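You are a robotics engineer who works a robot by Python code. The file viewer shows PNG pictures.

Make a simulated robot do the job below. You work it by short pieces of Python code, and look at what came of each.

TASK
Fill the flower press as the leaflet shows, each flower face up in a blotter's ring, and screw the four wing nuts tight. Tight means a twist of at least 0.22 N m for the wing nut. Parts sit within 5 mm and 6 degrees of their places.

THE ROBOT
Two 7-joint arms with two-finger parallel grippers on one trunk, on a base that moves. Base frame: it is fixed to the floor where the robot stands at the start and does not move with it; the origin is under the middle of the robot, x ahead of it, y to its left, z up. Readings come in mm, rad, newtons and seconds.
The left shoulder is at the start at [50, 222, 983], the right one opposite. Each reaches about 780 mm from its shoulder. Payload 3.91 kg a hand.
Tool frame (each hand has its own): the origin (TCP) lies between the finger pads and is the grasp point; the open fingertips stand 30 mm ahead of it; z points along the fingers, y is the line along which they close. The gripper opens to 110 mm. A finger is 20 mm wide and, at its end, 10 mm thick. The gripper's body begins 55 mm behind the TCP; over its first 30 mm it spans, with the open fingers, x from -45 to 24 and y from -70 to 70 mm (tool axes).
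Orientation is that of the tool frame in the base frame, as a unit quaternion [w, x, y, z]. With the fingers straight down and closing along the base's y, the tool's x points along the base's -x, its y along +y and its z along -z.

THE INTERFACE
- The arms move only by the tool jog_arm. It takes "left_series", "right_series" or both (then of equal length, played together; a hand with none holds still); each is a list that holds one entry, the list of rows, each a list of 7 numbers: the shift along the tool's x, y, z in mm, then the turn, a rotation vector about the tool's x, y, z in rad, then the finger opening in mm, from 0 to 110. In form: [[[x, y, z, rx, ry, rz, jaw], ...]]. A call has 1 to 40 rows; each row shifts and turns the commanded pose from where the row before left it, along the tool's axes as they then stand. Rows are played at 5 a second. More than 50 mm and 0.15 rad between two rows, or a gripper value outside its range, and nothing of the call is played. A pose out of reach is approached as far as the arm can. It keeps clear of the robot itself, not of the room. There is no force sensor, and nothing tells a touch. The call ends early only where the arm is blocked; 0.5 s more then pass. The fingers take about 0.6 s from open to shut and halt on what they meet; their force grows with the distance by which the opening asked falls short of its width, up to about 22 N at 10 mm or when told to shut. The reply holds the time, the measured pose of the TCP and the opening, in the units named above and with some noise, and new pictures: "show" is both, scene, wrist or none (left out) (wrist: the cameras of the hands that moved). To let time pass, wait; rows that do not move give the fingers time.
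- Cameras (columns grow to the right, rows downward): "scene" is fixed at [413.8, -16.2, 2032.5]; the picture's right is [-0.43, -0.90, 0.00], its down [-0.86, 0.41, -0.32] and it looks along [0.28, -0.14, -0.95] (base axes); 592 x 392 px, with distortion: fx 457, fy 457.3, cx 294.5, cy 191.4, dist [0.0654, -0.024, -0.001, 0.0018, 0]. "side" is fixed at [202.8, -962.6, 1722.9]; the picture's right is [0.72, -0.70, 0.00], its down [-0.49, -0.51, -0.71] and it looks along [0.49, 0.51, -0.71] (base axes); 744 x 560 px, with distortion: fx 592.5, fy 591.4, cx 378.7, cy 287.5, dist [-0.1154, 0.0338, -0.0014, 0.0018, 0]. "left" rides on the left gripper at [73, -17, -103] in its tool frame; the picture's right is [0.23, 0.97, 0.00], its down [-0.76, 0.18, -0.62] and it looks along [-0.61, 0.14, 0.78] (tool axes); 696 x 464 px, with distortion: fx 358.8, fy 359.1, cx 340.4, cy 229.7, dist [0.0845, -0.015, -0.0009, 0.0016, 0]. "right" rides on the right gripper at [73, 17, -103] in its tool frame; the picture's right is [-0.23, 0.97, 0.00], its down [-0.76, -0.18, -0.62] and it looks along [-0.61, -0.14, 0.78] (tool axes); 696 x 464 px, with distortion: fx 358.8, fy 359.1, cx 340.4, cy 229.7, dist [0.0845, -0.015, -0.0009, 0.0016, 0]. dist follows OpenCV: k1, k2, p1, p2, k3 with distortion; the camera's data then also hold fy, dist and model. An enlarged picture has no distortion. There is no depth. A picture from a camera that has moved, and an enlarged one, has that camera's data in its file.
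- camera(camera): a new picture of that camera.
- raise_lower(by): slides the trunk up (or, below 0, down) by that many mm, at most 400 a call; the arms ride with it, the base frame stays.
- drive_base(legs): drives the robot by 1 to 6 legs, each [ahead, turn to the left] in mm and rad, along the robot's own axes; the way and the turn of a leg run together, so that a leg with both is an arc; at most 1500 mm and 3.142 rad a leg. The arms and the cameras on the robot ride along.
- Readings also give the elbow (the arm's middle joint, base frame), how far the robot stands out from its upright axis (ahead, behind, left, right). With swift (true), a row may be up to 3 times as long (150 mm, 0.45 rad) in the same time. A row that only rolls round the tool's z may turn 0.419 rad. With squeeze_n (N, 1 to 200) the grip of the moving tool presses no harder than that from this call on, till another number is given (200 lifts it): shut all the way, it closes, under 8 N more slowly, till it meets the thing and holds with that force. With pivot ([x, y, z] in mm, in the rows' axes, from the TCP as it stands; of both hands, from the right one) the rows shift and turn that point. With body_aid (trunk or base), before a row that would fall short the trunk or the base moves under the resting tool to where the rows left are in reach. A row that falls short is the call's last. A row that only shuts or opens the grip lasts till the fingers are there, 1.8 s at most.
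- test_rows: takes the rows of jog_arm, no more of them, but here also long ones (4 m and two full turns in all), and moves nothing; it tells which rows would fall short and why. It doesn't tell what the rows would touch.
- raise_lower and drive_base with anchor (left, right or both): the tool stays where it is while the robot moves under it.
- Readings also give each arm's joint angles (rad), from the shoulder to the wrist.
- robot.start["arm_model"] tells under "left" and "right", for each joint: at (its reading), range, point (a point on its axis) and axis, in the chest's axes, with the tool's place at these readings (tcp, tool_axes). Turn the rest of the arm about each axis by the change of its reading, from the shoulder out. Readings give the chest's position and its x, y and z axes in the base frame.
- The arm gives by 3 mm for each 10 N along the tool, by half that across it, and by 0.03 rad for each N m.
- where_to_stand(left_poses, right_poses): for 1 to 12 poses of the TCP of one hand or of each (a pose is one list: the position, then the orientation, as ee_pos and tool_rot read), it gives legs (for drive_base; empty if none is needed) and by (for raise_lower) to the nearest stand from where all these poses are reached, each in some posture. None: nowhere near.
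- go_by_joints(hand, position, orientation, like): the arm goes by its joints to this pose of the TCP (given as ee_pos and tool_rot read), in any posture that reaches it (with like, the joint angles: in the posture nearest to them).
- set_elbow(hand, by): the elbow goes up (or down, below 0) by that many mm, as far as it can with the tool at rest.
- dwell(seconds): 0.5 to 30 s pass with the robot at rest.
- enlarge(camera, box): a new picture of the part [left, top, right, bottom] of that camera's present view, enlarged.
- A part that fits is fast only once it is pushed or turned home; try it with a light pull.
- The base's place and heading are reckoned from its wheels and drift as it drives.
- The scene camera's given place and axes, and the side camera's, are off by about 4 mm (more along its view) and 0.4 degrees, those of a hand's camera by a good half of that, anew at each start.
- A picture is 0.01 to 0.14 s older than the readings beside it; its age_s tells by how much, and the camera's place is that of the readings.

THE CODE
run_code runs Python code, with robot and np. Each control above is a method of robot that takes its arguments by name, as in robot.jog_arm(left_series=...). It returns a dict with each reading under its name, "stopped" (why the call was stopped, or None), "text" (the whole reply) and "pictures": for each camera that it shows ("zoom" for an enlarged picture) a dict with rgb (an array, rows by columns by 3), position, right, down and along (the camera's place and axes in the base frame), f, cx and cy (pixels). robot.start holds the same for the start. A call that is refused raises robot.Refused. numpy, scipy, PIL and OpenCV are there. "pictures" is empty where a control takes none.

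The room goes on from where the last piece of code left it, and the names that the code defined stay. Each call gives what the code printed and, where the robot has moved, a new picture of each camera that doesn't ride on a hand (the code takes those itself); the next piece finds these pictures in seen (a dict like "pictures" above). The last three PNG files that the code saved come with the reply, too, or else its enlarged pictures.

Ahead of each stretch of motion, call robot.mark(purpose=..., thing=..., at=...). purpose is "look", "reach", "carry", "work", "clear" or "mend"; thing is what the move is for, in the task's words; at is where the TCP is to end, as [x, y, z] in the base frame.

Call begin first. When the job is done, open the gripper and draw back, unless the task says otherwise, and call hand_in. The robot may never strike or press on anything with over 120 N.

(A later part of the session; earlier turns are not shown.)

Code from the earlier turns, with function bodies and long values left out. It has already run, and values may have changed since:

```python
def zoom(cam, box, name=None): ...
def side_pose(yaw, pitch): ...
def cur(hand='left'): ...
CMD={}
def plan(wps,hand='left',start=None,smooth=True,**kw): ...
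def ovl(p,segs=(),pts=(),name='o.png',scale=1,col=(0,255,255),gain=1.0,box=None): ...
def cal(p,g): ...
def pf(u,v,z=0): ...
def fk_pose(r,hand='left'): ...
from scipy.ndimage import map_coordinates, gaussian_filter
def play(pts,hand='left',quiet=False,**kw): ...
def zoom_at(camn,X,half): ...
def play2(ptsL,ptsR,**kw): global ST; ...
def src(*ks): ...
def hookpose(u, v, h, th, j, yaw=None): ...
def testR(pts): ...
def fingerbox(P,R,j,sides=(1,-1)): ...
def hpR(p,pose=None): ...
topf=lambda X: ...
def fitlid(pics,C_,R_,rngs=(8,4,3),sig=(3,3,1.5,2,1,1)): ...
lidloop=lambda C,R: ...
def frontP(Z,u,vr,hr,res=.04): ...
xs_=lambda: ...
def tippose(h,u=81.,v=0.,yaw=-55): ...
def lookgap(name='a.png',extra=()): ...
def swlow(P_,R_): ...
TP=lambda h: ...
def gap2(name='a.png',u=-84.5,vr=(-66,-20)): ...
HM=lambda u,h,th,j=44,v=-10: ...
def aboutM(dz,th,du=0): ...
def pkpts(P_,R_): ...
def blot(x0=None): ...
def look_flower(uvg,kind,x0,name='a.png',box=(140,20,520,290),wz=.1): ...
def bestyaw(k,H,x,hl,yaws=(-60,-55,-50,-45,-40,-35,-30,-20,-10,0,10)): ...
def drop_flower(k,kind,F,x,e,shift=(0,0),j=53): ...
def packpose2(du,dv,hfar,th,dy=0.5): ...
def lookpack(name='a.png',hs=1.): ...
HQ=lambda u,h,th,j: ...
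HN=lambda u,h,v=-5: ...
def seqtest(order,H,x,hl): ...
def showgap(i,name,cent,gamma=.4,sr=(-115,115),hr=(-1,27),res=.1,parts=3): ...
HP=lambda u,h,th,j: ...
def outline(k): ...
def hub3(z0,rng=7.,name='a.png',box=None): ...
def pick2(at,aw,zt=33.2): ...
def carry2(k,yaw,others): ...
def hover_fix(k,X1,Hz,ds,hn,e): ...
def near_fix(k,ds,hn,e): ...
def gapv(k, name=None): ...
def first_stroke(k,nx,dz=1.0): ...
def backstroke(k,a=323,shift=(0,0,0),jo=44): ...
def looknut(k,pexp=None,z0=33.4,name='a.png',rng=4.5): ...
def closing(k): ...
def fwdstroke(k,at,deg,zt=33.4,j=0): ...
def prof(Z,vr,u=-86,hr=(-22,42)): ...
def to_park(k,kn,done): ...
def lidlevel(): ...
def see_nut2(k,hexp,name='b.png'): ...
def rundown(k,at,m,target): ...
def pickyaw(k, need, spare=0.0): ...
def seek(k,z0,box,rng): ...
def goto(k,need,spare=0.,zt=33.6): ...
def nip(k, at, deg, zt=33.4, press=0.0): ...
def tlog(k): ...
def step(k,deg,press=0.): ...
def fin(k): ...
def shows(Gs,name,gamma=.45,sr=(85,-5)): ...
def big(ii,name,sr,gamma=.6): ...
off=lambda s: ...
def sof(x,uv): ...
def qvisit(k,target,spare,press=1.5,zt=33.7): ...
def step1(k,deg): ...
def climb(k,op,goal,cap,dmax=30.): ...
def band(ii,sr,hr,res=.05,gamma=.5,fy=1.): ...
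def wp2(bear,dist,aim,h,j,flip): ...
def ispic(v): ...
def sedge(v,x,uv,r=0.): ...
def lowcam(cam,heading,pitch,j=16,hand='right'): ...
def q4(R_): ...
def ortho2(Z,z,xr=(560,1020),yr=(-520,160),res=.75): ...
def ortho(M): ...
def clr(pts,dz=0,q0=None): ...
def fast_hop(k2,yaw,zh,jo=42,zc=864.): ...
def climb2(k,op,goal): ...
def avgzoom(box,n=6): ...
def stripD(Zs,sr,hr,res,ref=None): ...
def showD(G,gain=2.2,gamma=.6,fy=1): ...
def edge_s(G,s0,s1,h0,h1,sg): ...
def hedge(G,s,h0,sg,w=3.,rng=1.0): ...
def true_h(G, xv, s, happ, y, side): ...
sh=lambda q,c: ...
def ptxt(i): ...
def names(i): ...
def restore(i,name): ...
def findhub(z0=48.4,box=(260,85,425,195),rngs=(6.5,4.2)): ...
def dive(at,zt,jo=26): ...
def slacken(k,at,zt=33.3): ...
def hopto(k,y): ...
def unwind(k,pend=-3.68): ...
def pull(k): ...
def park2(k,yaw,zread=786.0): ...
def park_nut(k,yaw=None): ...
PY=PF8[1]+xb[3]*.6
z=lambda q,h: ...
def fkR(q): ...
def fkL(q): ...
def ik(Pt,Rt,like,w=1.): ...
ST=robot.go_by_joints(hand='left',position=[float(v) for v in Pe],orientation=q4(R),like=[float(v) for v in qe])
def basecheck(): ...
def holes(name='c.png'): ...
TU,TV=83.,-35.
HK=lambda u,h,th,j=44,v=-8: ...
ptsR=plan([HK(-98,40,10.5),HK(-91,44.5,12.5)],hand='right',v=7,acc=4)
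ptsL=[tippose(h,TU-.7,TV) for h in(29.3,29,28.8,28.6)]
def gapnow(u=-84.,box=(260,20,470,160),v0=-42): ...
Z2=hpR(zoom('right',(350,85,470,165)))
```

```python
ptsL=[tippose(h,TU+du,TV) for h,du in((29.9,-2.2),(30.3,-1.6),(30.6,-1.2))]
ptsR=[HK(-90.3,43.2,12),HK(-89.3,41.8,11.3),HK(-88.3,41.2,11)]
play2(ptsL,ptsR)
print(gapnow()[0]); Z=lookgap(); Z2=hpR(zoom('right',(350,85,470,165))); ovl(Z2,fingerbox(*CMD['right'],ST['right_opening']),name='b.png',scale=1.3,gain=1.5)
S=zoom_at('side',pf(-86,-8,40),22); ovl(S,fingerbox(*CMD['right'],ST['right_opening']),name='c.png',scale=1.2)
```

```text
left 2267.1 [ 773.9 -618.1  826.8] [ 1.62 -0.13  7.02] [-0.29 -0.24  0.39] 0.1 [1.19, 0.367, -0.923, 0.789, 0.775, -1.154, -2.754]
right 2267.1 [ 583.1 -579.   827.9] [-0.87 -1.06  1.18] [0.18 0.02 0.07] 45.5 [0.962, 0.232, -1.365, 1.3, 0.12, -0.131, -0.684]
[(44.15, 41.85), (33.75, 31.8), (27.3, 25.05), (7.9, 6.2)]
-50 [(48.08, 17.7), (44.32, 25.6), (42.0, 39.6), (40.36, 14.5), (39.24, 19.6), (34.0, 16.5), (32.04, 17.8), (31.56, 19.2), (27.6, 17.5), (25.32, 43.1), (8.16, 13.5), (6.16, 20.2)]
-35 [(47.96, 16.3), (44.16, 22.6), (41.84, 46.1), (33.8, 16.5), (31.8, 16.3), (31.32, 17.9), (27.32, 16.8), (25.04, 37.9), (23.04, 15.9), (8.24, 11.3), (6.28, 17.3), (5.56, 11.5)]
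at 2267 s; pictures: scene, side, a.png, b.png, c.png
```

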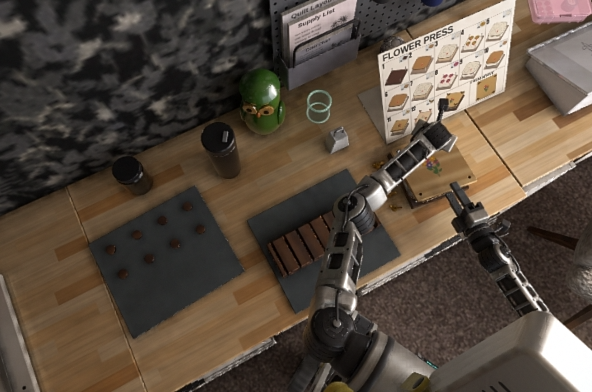

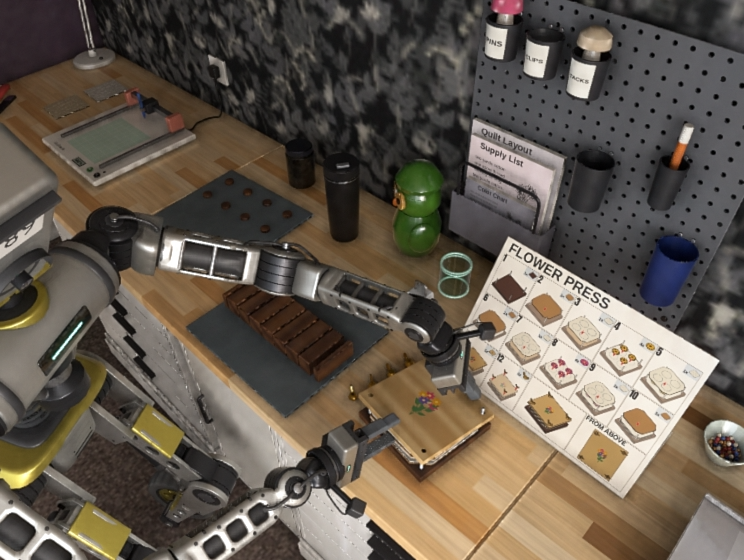

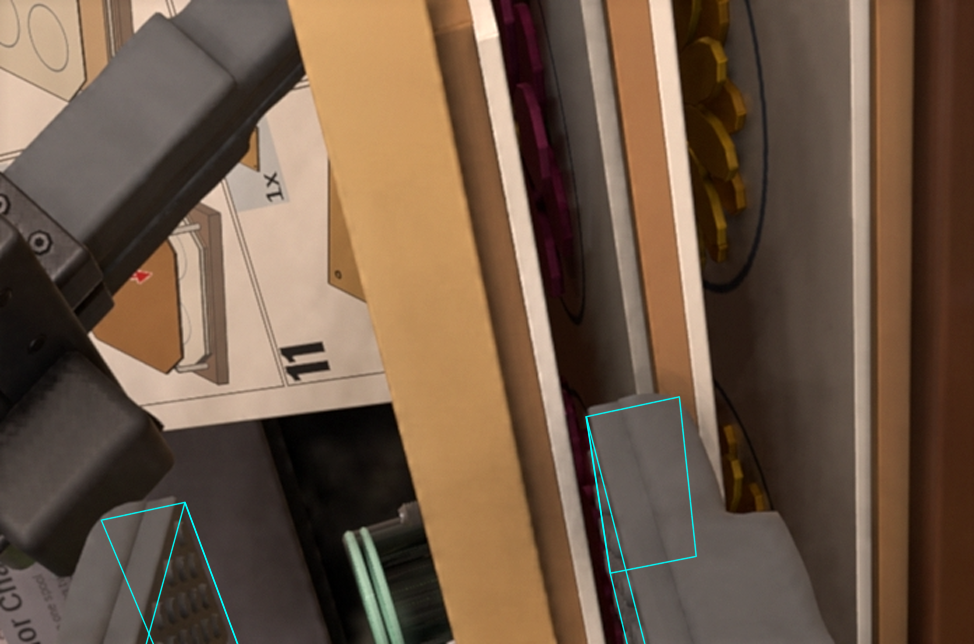

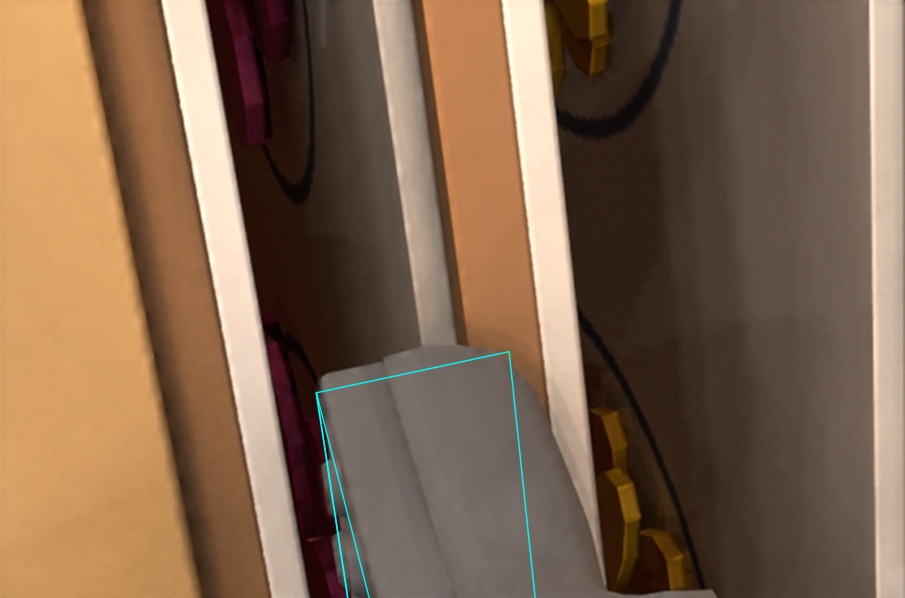

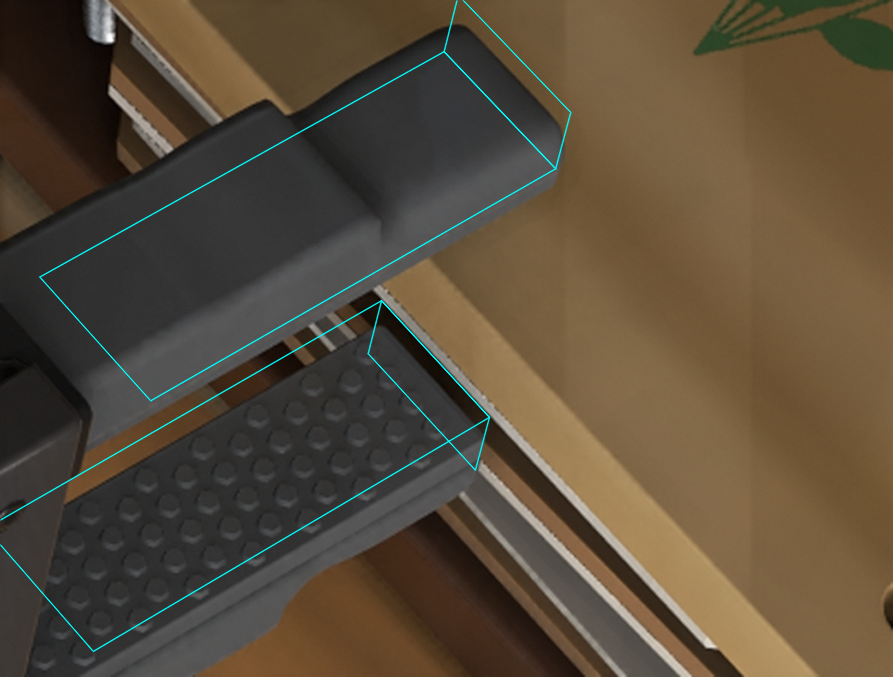

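```python
play([HK(-87.3,41.5,11),HK(-85.8,41.6,11),HK(-84.2,41.4,11),HK(-82.6,41.1,11),HK(-81.2,40.9,11)],'right')
print(gapnow()[0]); Z=lookgap(); Z2=hpR(zoom('right',(350,85,470,165))); ovl(Z2,fingerbox(*CMD['right'],ST['right_opening']),name='b.png',scale=1.3,gain=1.5)
S=zoom_at('side',pf(-86,-8,40),22); ovl(S,fingerbox(*CMD['right'],ST['right_opening']),name='c.png',scale=1.2); basecheck()
```

```text
t=2268.7 P [ 591.4 -578.6  828.2] dP [0.37 0.01 1.78] dR [0.18 0.02 0.07] jaw 45.5 q [ 0.97  0.21 -1.37  1.26  0.12 -0.12 -0.68] elb [ 120. -546.  908.] chest z 1072.1
[(43.35, 41.05), (33.3, 31.35), (26.8, 24.55)]
-50 [(47.2, 17.6), (43.44, 28.6), (41.12, 52.0), (40.28, 15.7), (39.2, 18.9), (33.6, 16.2), (31.64, 18.1), (31.12, 20.0), (27.12, 18.3), (24.84, 44.6), (5.8, 20.8), (5.12, 13.1)]
-35 [(47.16, 17.0), (43.44, 24.2), (41.12, 43.2), (33.4, 17.1), (31.44, 16.2), (30.88, 18.6), (26.88, 17.3), (24.6, 38.4), (23.32, 13.0), (7.88, 13.0), (5.88, 19.3), (5.16, 13.1)]
base shift px (np.int64(0), np.int64(0), 0.96)
at 2271 s; pictures: scene, side, a.png, b.png, c.png
```

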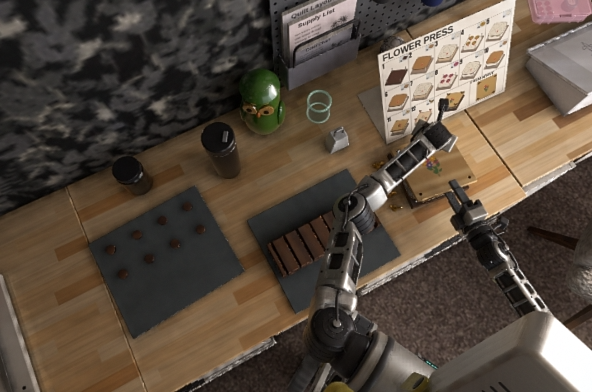

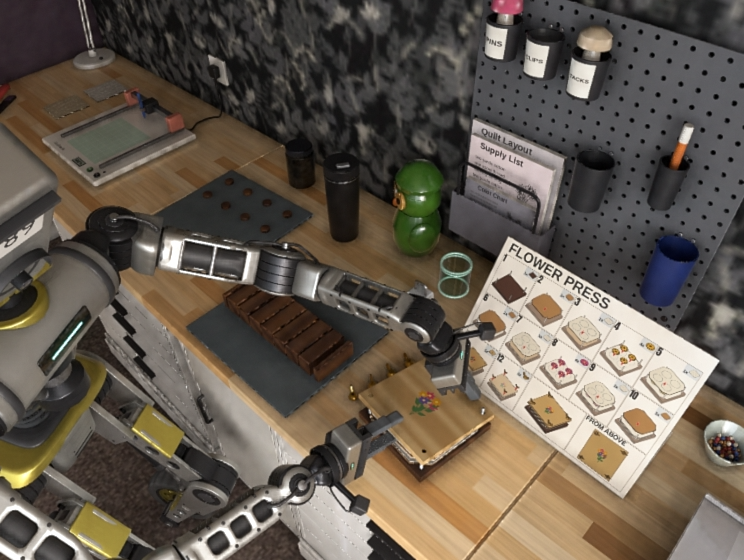

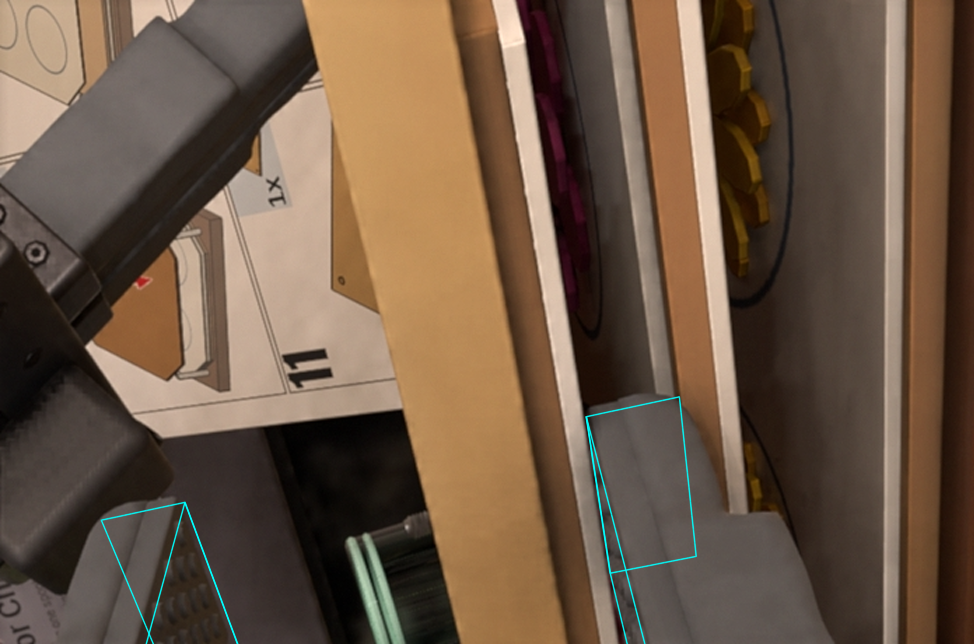

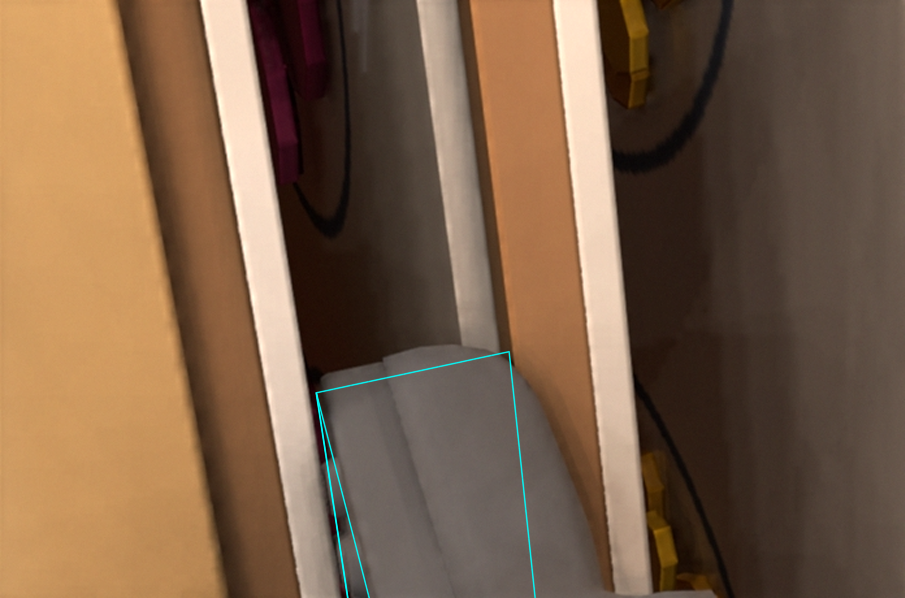

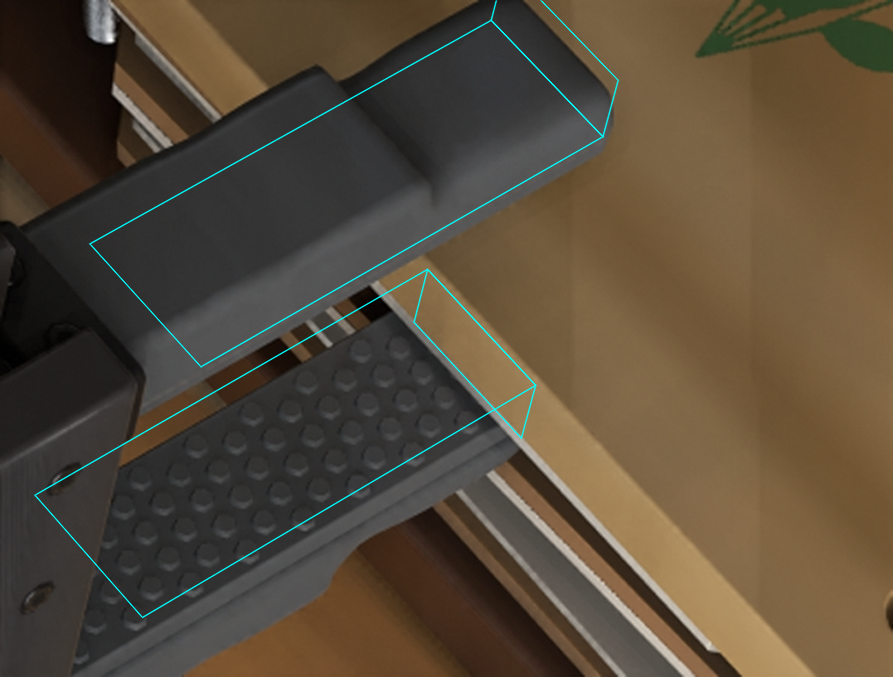

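```python
ptsL=[tippose(h,TU+du,TV) for h,du in((31.3,-.8),(32.2,-.5),(33.2,-.4),(34.1,-.4),(34.8,-.4),(35.2,-.4))]
ptsR=[HK(-80.7,40.85,11),HK(-80.2,40.8,11)]
play2(ptsL,ptsR)
print(gapnow()[0]); holes(); print(gapnow()[0]); Z=lookgap()
S=zoom_at('side',pf(-86,-8,40),22); ovl(S,fingerbox(*CMD['right'],ST['right_opening']),name='b.png',scale=1.2); basecheck()
```

```text
left 2275.8 [ 773.2 -618.1  827.4] [ 0.12 -0.05  3.02] [0.06 0.05 0.12] 0.1 [1.197, 0.363, -0.922, 0.778, 0.78, -1.161, -2.763]
right 2275.8 [ 590.5 -579.7  828. ] [-1.53 -1.    1.68] [ 0.19  0.37 -0.04] 45.6 [0.976, 0.206, -1.374, 1.258, 0.126, -0.119, -0.681]
[(43.4, 41.15), (33.5, 31.5), (26.85, 24.6)]
[(43.4, 41.15), (33.5, 31.5), (26.85, 24.6)]
-50 [(47.28, 16.4), (43.6, 28.0), (41.28, 52.1), (40.68, 13.2), (39.68, 13.5), (33.76, 18.0), (31.72, 16.5), (31.08, 20.1), (27.12, 18.6), (24.84, 44.6), (8.96, 13.3), (7.0, 20.2)]
-35 [(47.2, 16.2), (43.48, 23.3), (41.2, 37.3), (40.52, 13.3), (33.52, 17.7), (31.52, 15.2), (30.84, 18.7), (26.84, 17.4), (24.56, 42.3), (9.08, 14.6), (7.12, 17.9), (6.32, 12.2)]
base shift px (np.int64(0), np.int64(0), 0.96)
at 2276 s; pictures: scene, side, c.png, a.png, b.png
```

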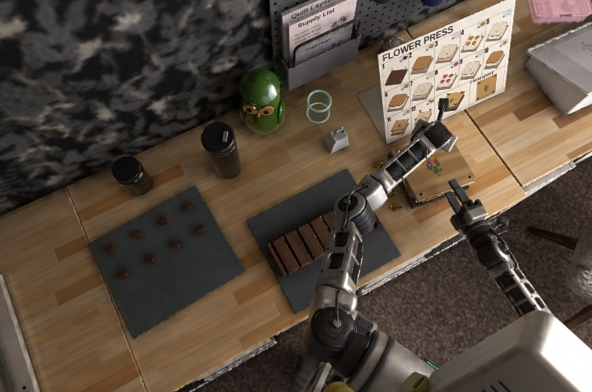

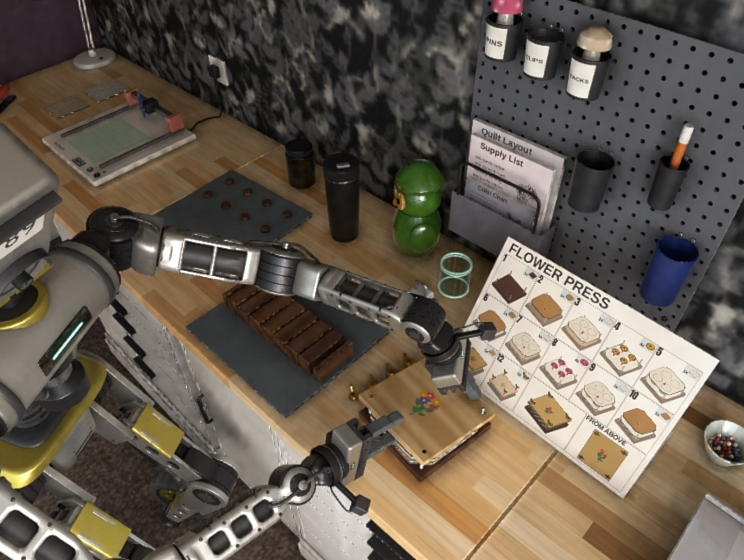

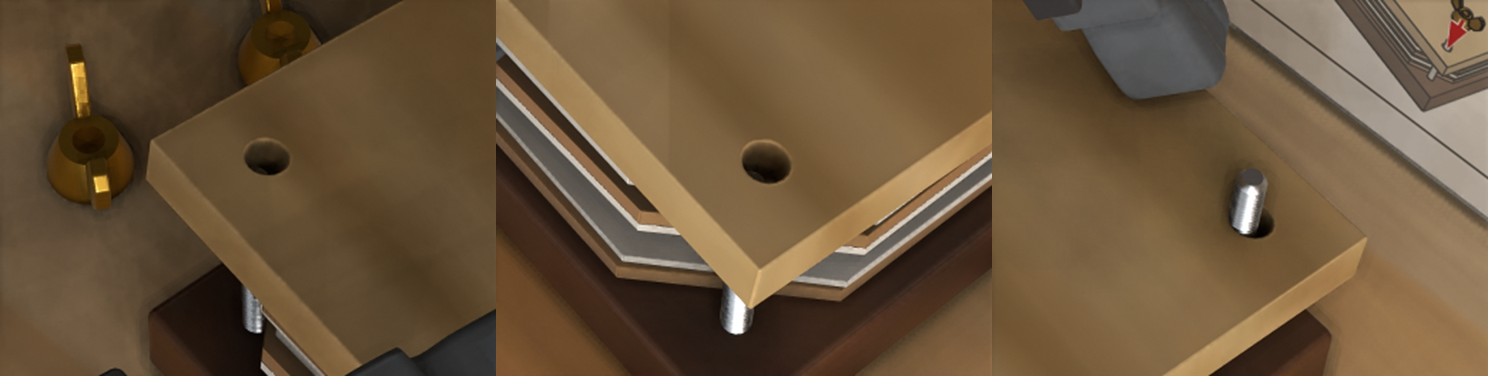

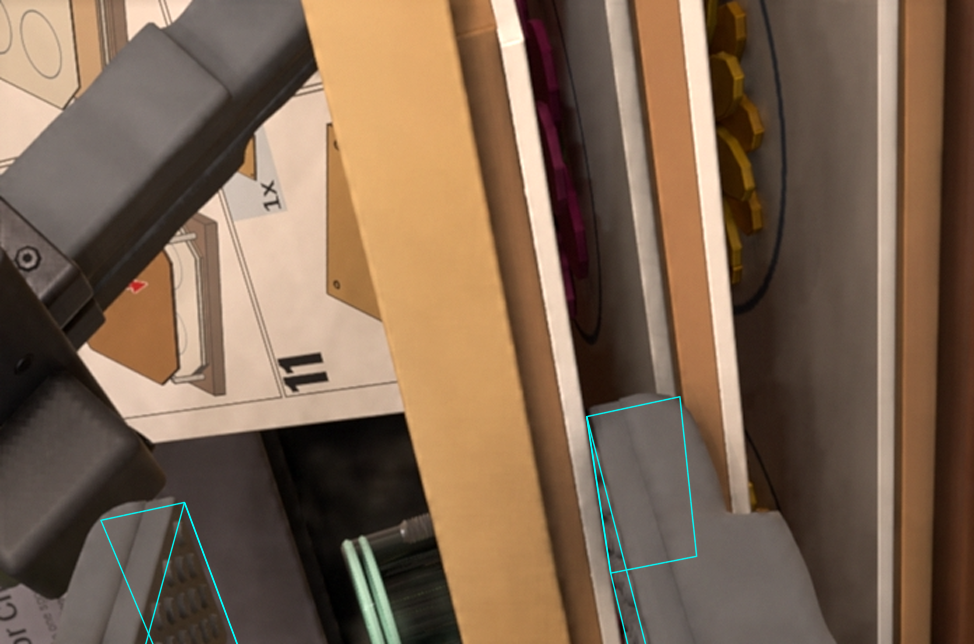

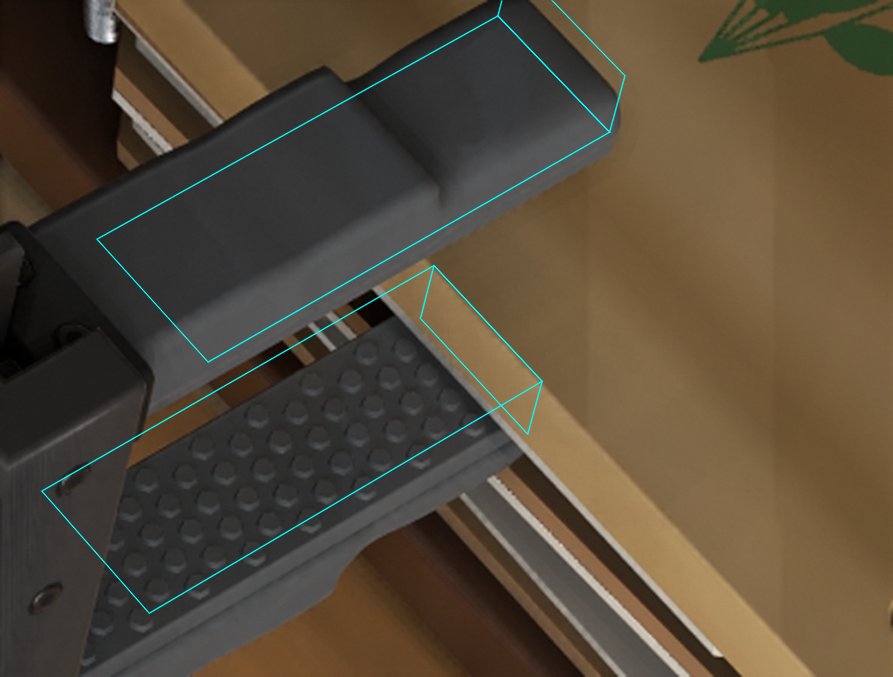

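```python
play([tippose(h,TU-.4,TV) for h in(35.8,36.5,37.2,38,38.6)])
print(gapnow()[0]); holes(); print(gapnow()[0]); Z=lookgap()
S=zoom_at('side',pf(-86,-8,40),22); ovl(S,fingerbox(*CMD['right'],ST['right_opening']),name='b.png',scale=1.2); basecheck()
```

```text
t=2276.9 P [ 774.  -618.   828.3] dP [0.92 0.05 0.52] dR [0.17 0.03 0.19] jaw 0.1 q [ 1.2   0.36 -0.92  0.78  0.78 -1.17 -2.76] elb [ 627. -266.  979.] chest z 1071.5
[(43.45, 41.2), (33.4, 31.4), (26.75, 24.5)]
[(43.45, 41.2), (33.4, 31.4), (26.75, 24.5)]
-50 [(47.28, 17.9), (43.64, 28.4), (41.32, 53.3), (40.72, 14.3), (39.6, 16.8), (33.68, 18.5), (31.64, 16.9), (31.0, 20.4), (27.04, 18.4), (24.76, 43.3), (7.08, 20.7), (6.4, 15.0)]
-35 [(47.16, 17.5), (43.48, 23.9), (41.2, 38.9), (40.56, 11.9), (33.44, 17.8), (31.44, 15.2), (30.76, 18.9), (26.76, 17.7), (24.52, 35.9), (9.2, 13.2), (7.2, 18.8), (6.4, 11.8)]
base shift px (np.int64(0), np.int64(0), 0.96)
at 2277 s; pictures: scene, side, c.png, a.png, b.png
```

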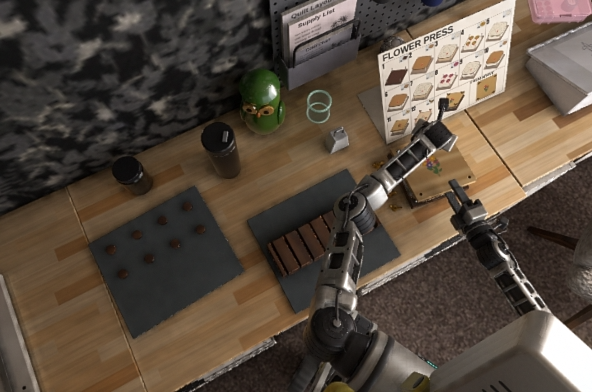

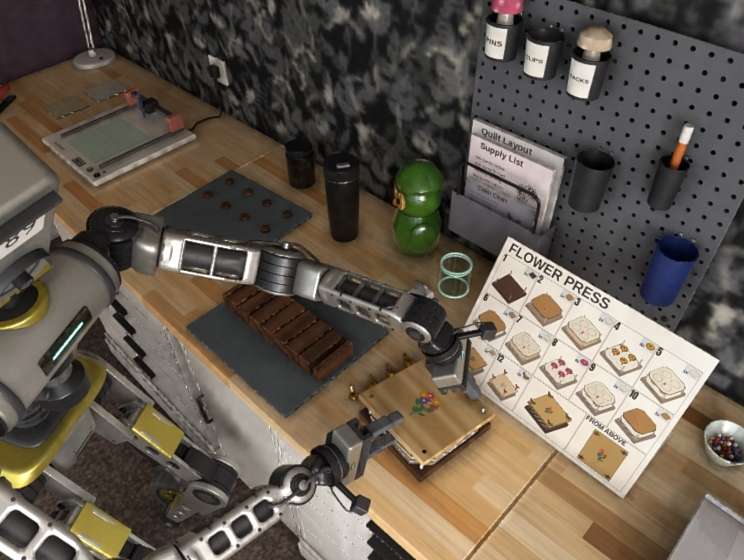

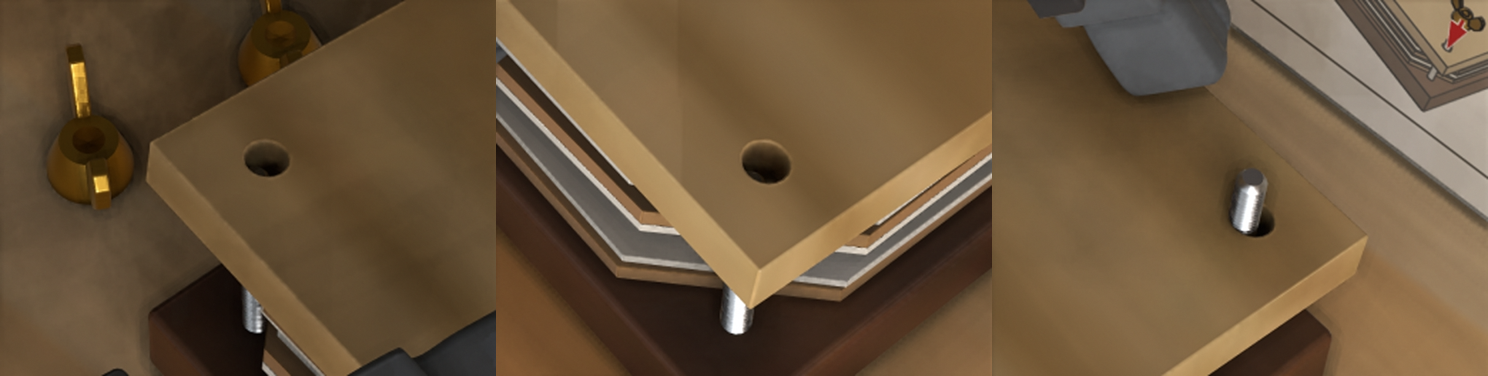

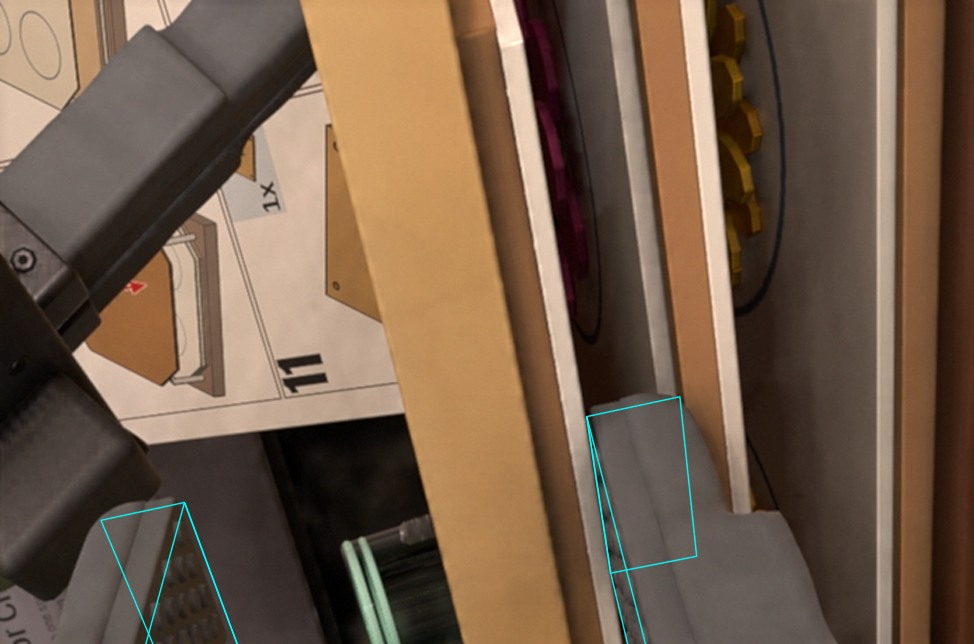

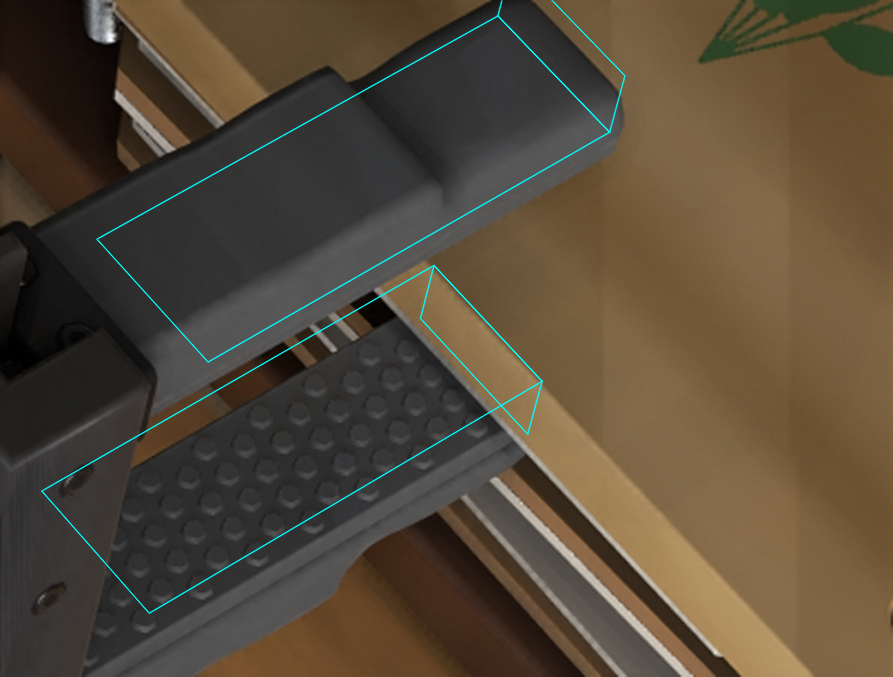

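```python
play([HK(-80.6,41.5,11),HK(-80.8,42.6,11.2),HK(-80.6,43.6,11.4),HK(-80.2,44,11.5)],'right')
print(gapnow()[0]); holes(); print(gapnow()[0]); Z=lookgap()
S=zoom_at('side',pf(-86,-8,40),22); ovl(S,fingerbox(*CMD['right'],ST['right_opening']),name='b.png',scale=1.2); basecheck()
```

```text
t=2277.8 P [ 592.2 -579.8  828.4] dP [-0.07 -1.08 -1.34] dR [ 0.26 -0.02 -0.05] jaw 45.7 q [ 0.98  0.21 -1.38  1.27  0.13 -0.13 -0.68] elb [ 121. -549.  912.] chest z 1071.5
[(46.7, 44.45), (36.45, 34.3), (28.25, 25.9)]
[(46.7, 44.45), (36.45, 34.3), (28.25, 25.9)]
-50 [(50.56, 18.1), (46.88, 28.1), (44.6, 47.9), (42.36, 16.3), (36.72, 18.4), (34.56, 38.7), (33.08, 19.8), (28.92, 16.9), (28.56, 37.7), (26.2, 44.8), (9.04, 16.5), (7.08, 21.8)]
-35 [(50.44, 17.4), (46.72, 23.2), (44.4, 44.9), (43.12, 15.3), (42.8, 15.4), (36.48, 19.1), (34.32, 36.2), (32.84, 18.5), (28.64, 16.1), (28.28, 36.3), (25.92, 43.6), (7.16, 19.1)]
base shift px (np.int64(0), np.int64(0), 0.96)
at 2278 s; pictures: scene, side, c.png, a.png, b.png
```

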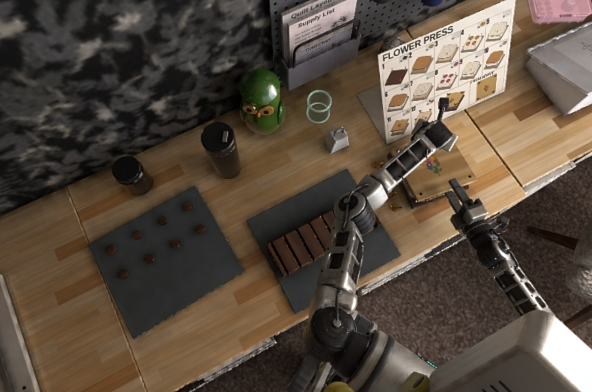

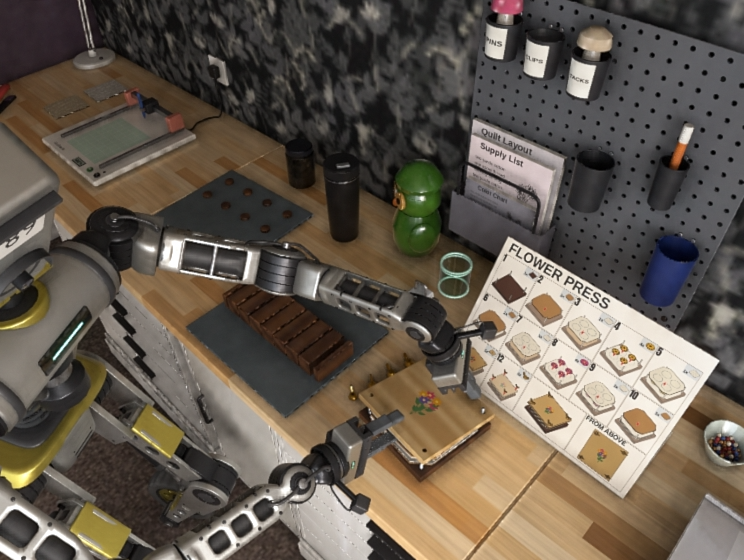

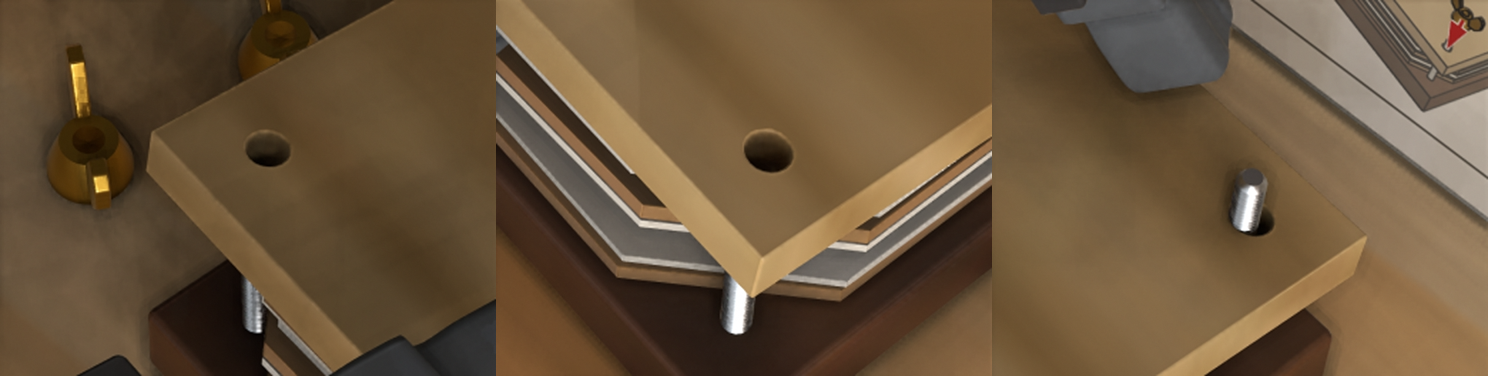

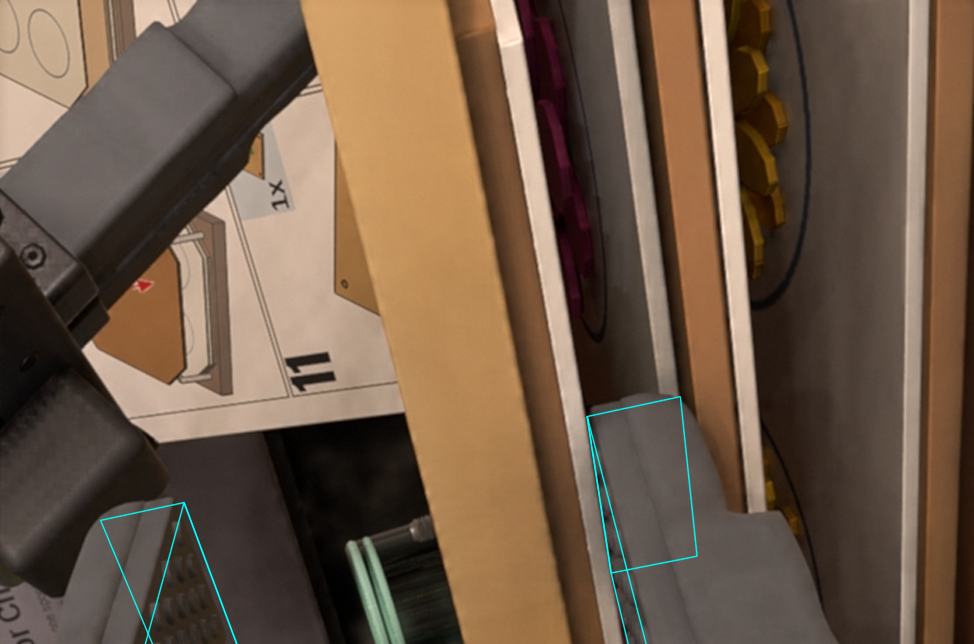

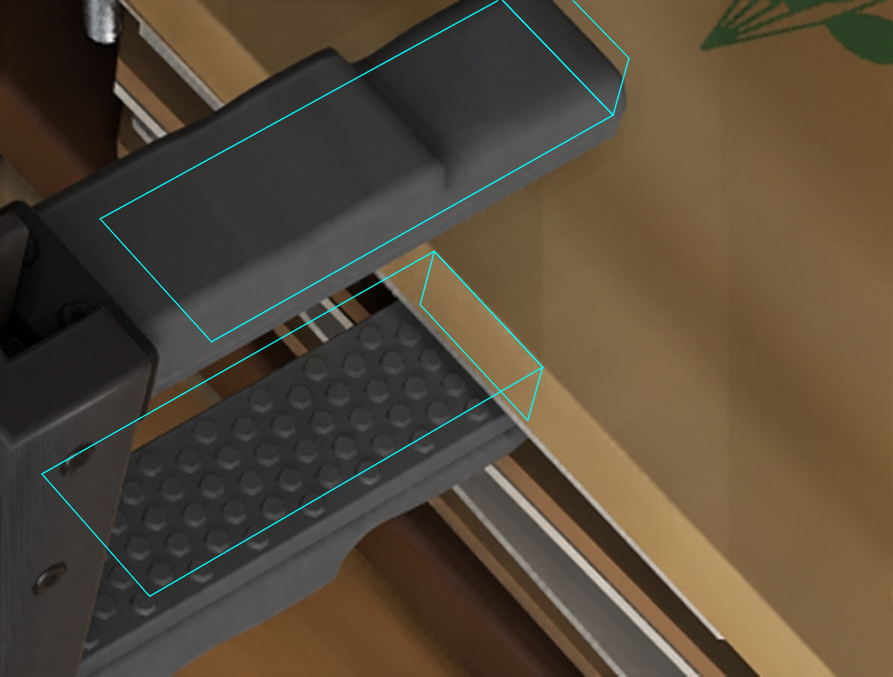

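```python
play([HK(-80.9,44.2,11.8),HK(-81.5,44.6,12.3),HK(-81.7,45.0,12.6),HK(-81.7,45.2,12.6)],'right')
print(gapnow()[0]); holes(); print(gapnow()[0]); Z=lookgap()
S=zoom_at('side',pf(-86,-8,40),22); ovl(S,fingerbox(*CMD['right'],ST['right_opening']),name='b.png',scale=1.2); basecheck()
```

```text
t=2279.5 P [ 591.1 -577.2  830.9] dP [-0.21  1.43 -0.51] dR [ 0.1  -0.08  0.07] jaw 46.0 q [ 1.01  0.21 -1.41  1.28  0.15 -0.15 -0.67] elb [ 124. -552.  917.] chest z 1071.5
[(47.05, 44.75), (20.55, 18.6)]
[(47.05, 44.75), (20.55, 18.6)]
-50 [(50.92, 17.4), (47.2, 27.7), (44.88, 37.5), (38.04, 15.7), (20.88, 12.8), (18.92, 18.4), (17.48, 13.7), (13.56, 18.8), (11.4, 28.3), (9.0, 24.1), (7.0, 23.2), (6.24, 17.1)]
-35 [(51.0, 16.5), (47.28, 23.6), (45.0, 34.1), (35.68, 5.9), (20.72, 10.2), (18.72, 16.6), (17.24, 14.1), (13.32, 18.1), (11.12, 27.2), (9.16, 22.4), (7.08, 21.4), (6.24, 14.9)]
base shift px (np.int64(0), np.int64(0), 0.96)
at 2279 s; pictures: scene, side, c.png, a.png, b.png
```

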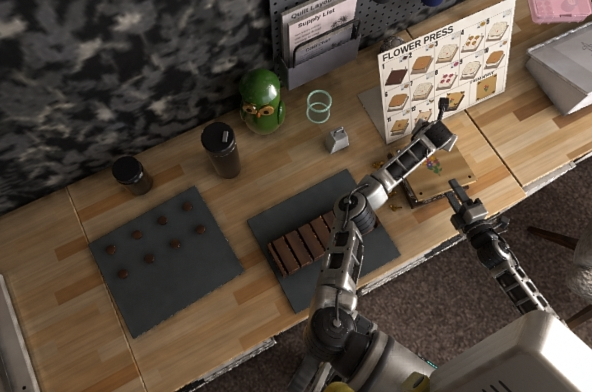

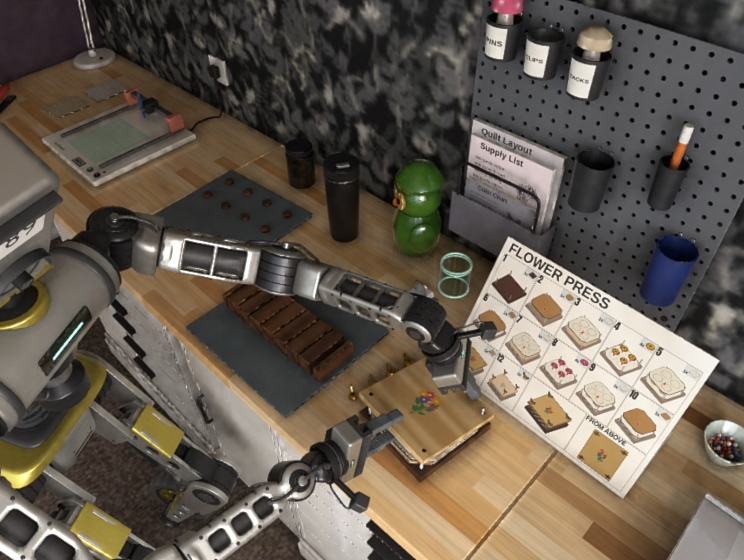

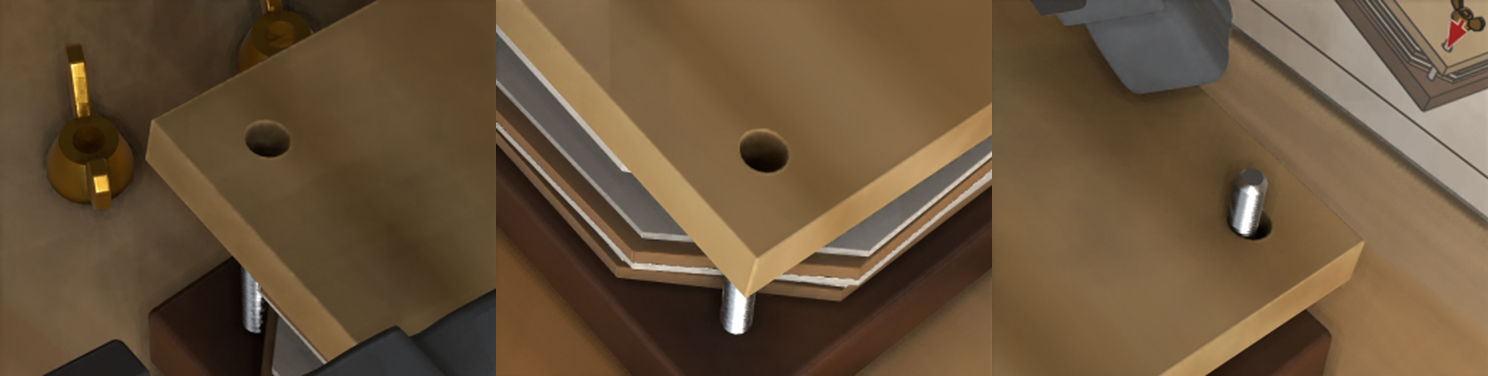

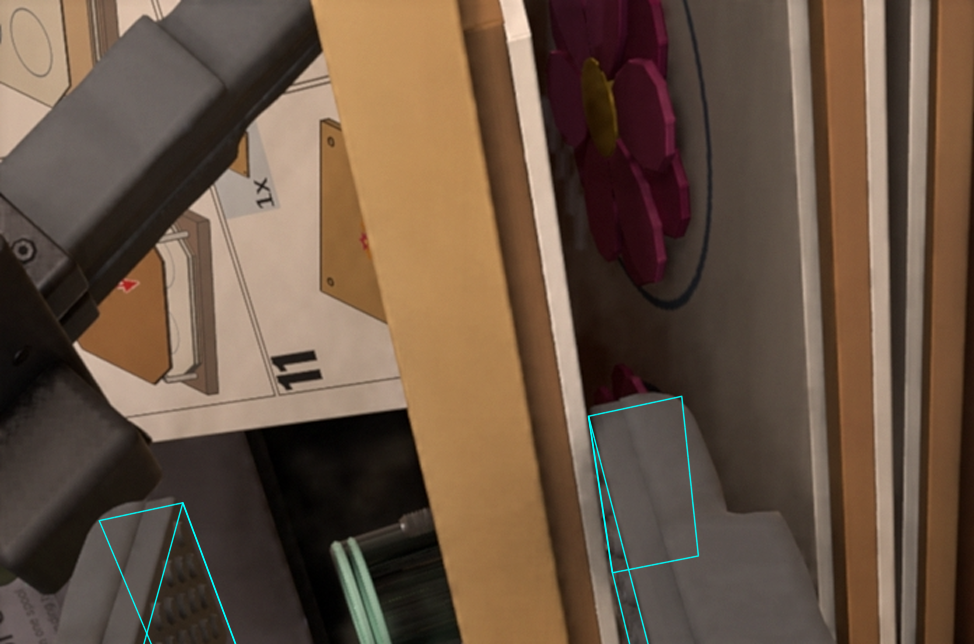

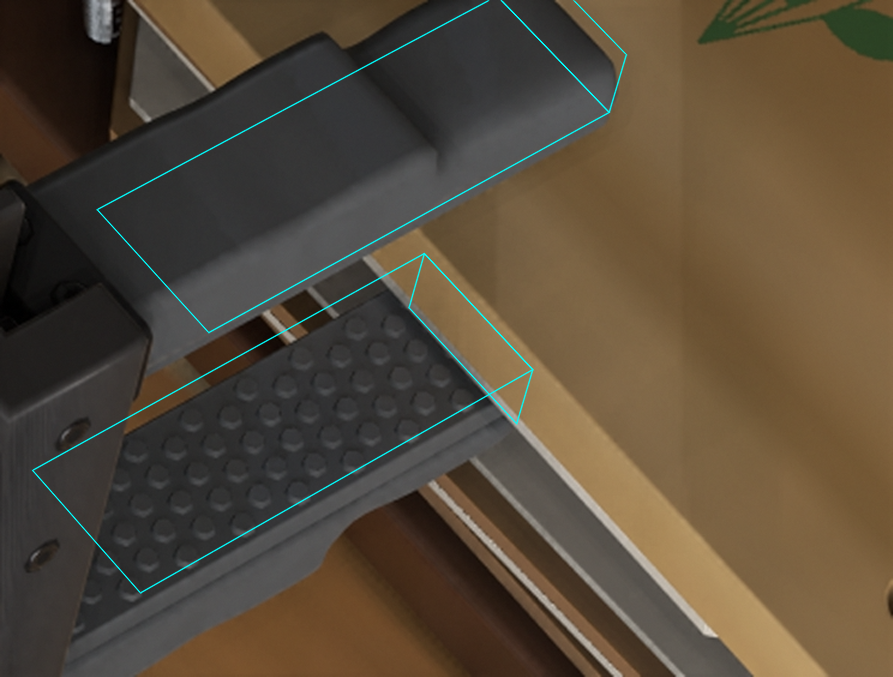

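```python
S=cal(zoom('side',[345,335,505,490]),'side'); Cs_=cal(zoom('scene',[385,120,495,215]),'scene')
C2_,R2_=fitlid([S,Cs_],pf(2,-.3,41.5),side_pose(PY-.3,8.6),rngs=(8,4,3),sig=(1.5,1.5,2,.7,1,.5)); print(topf(C2_)); ovl(S,lidloop(C2_,R2_),name='a.png',scale=1.3)
print('lid underside near edge',topf(C2_+R2_@[0,6,-90]),'far',topf(C2_+R2_@[0,6,90]),'blotter underside near',topf(C2_+R2_@[0,12,-86]))
P,R=CMD['right']; print('pad tip by CMD',topf(P+R@[0,23,30]))
for i in range(2): print(cur('right')[0]-P, fk_pose(ST,'right')[0]-P)
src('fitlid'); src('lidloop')
```

```text
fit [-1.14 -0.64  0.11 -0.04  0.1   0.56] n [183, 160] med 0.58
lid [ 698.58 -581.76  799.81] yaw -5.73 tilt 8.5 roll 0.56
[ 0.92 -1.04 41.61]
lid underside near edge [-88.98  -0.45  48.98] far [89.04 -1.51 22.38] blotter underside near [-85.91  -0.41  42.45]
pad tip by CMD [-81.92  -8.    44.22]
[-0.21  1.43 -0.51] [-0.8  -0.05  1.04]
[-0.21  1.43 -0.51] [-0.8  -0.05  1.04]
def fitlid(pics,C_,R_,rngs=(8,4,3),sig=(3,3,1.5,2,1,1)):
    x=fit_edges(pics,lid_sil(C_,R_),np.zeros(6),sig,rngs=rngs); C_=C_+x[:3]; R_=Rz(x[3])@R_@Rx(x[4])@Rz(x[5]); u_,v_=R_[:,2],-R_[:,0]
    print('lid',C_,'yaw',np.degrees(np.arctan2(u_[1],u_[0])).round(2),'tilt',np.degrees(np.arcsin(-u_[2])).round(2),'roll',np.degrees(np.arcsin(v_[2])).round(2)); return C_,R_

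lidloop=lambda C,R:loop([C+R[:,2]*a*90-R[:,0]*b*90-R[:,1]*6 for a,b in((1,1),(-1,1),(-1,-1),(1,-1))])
at 2279 s; pictures: a.png
```

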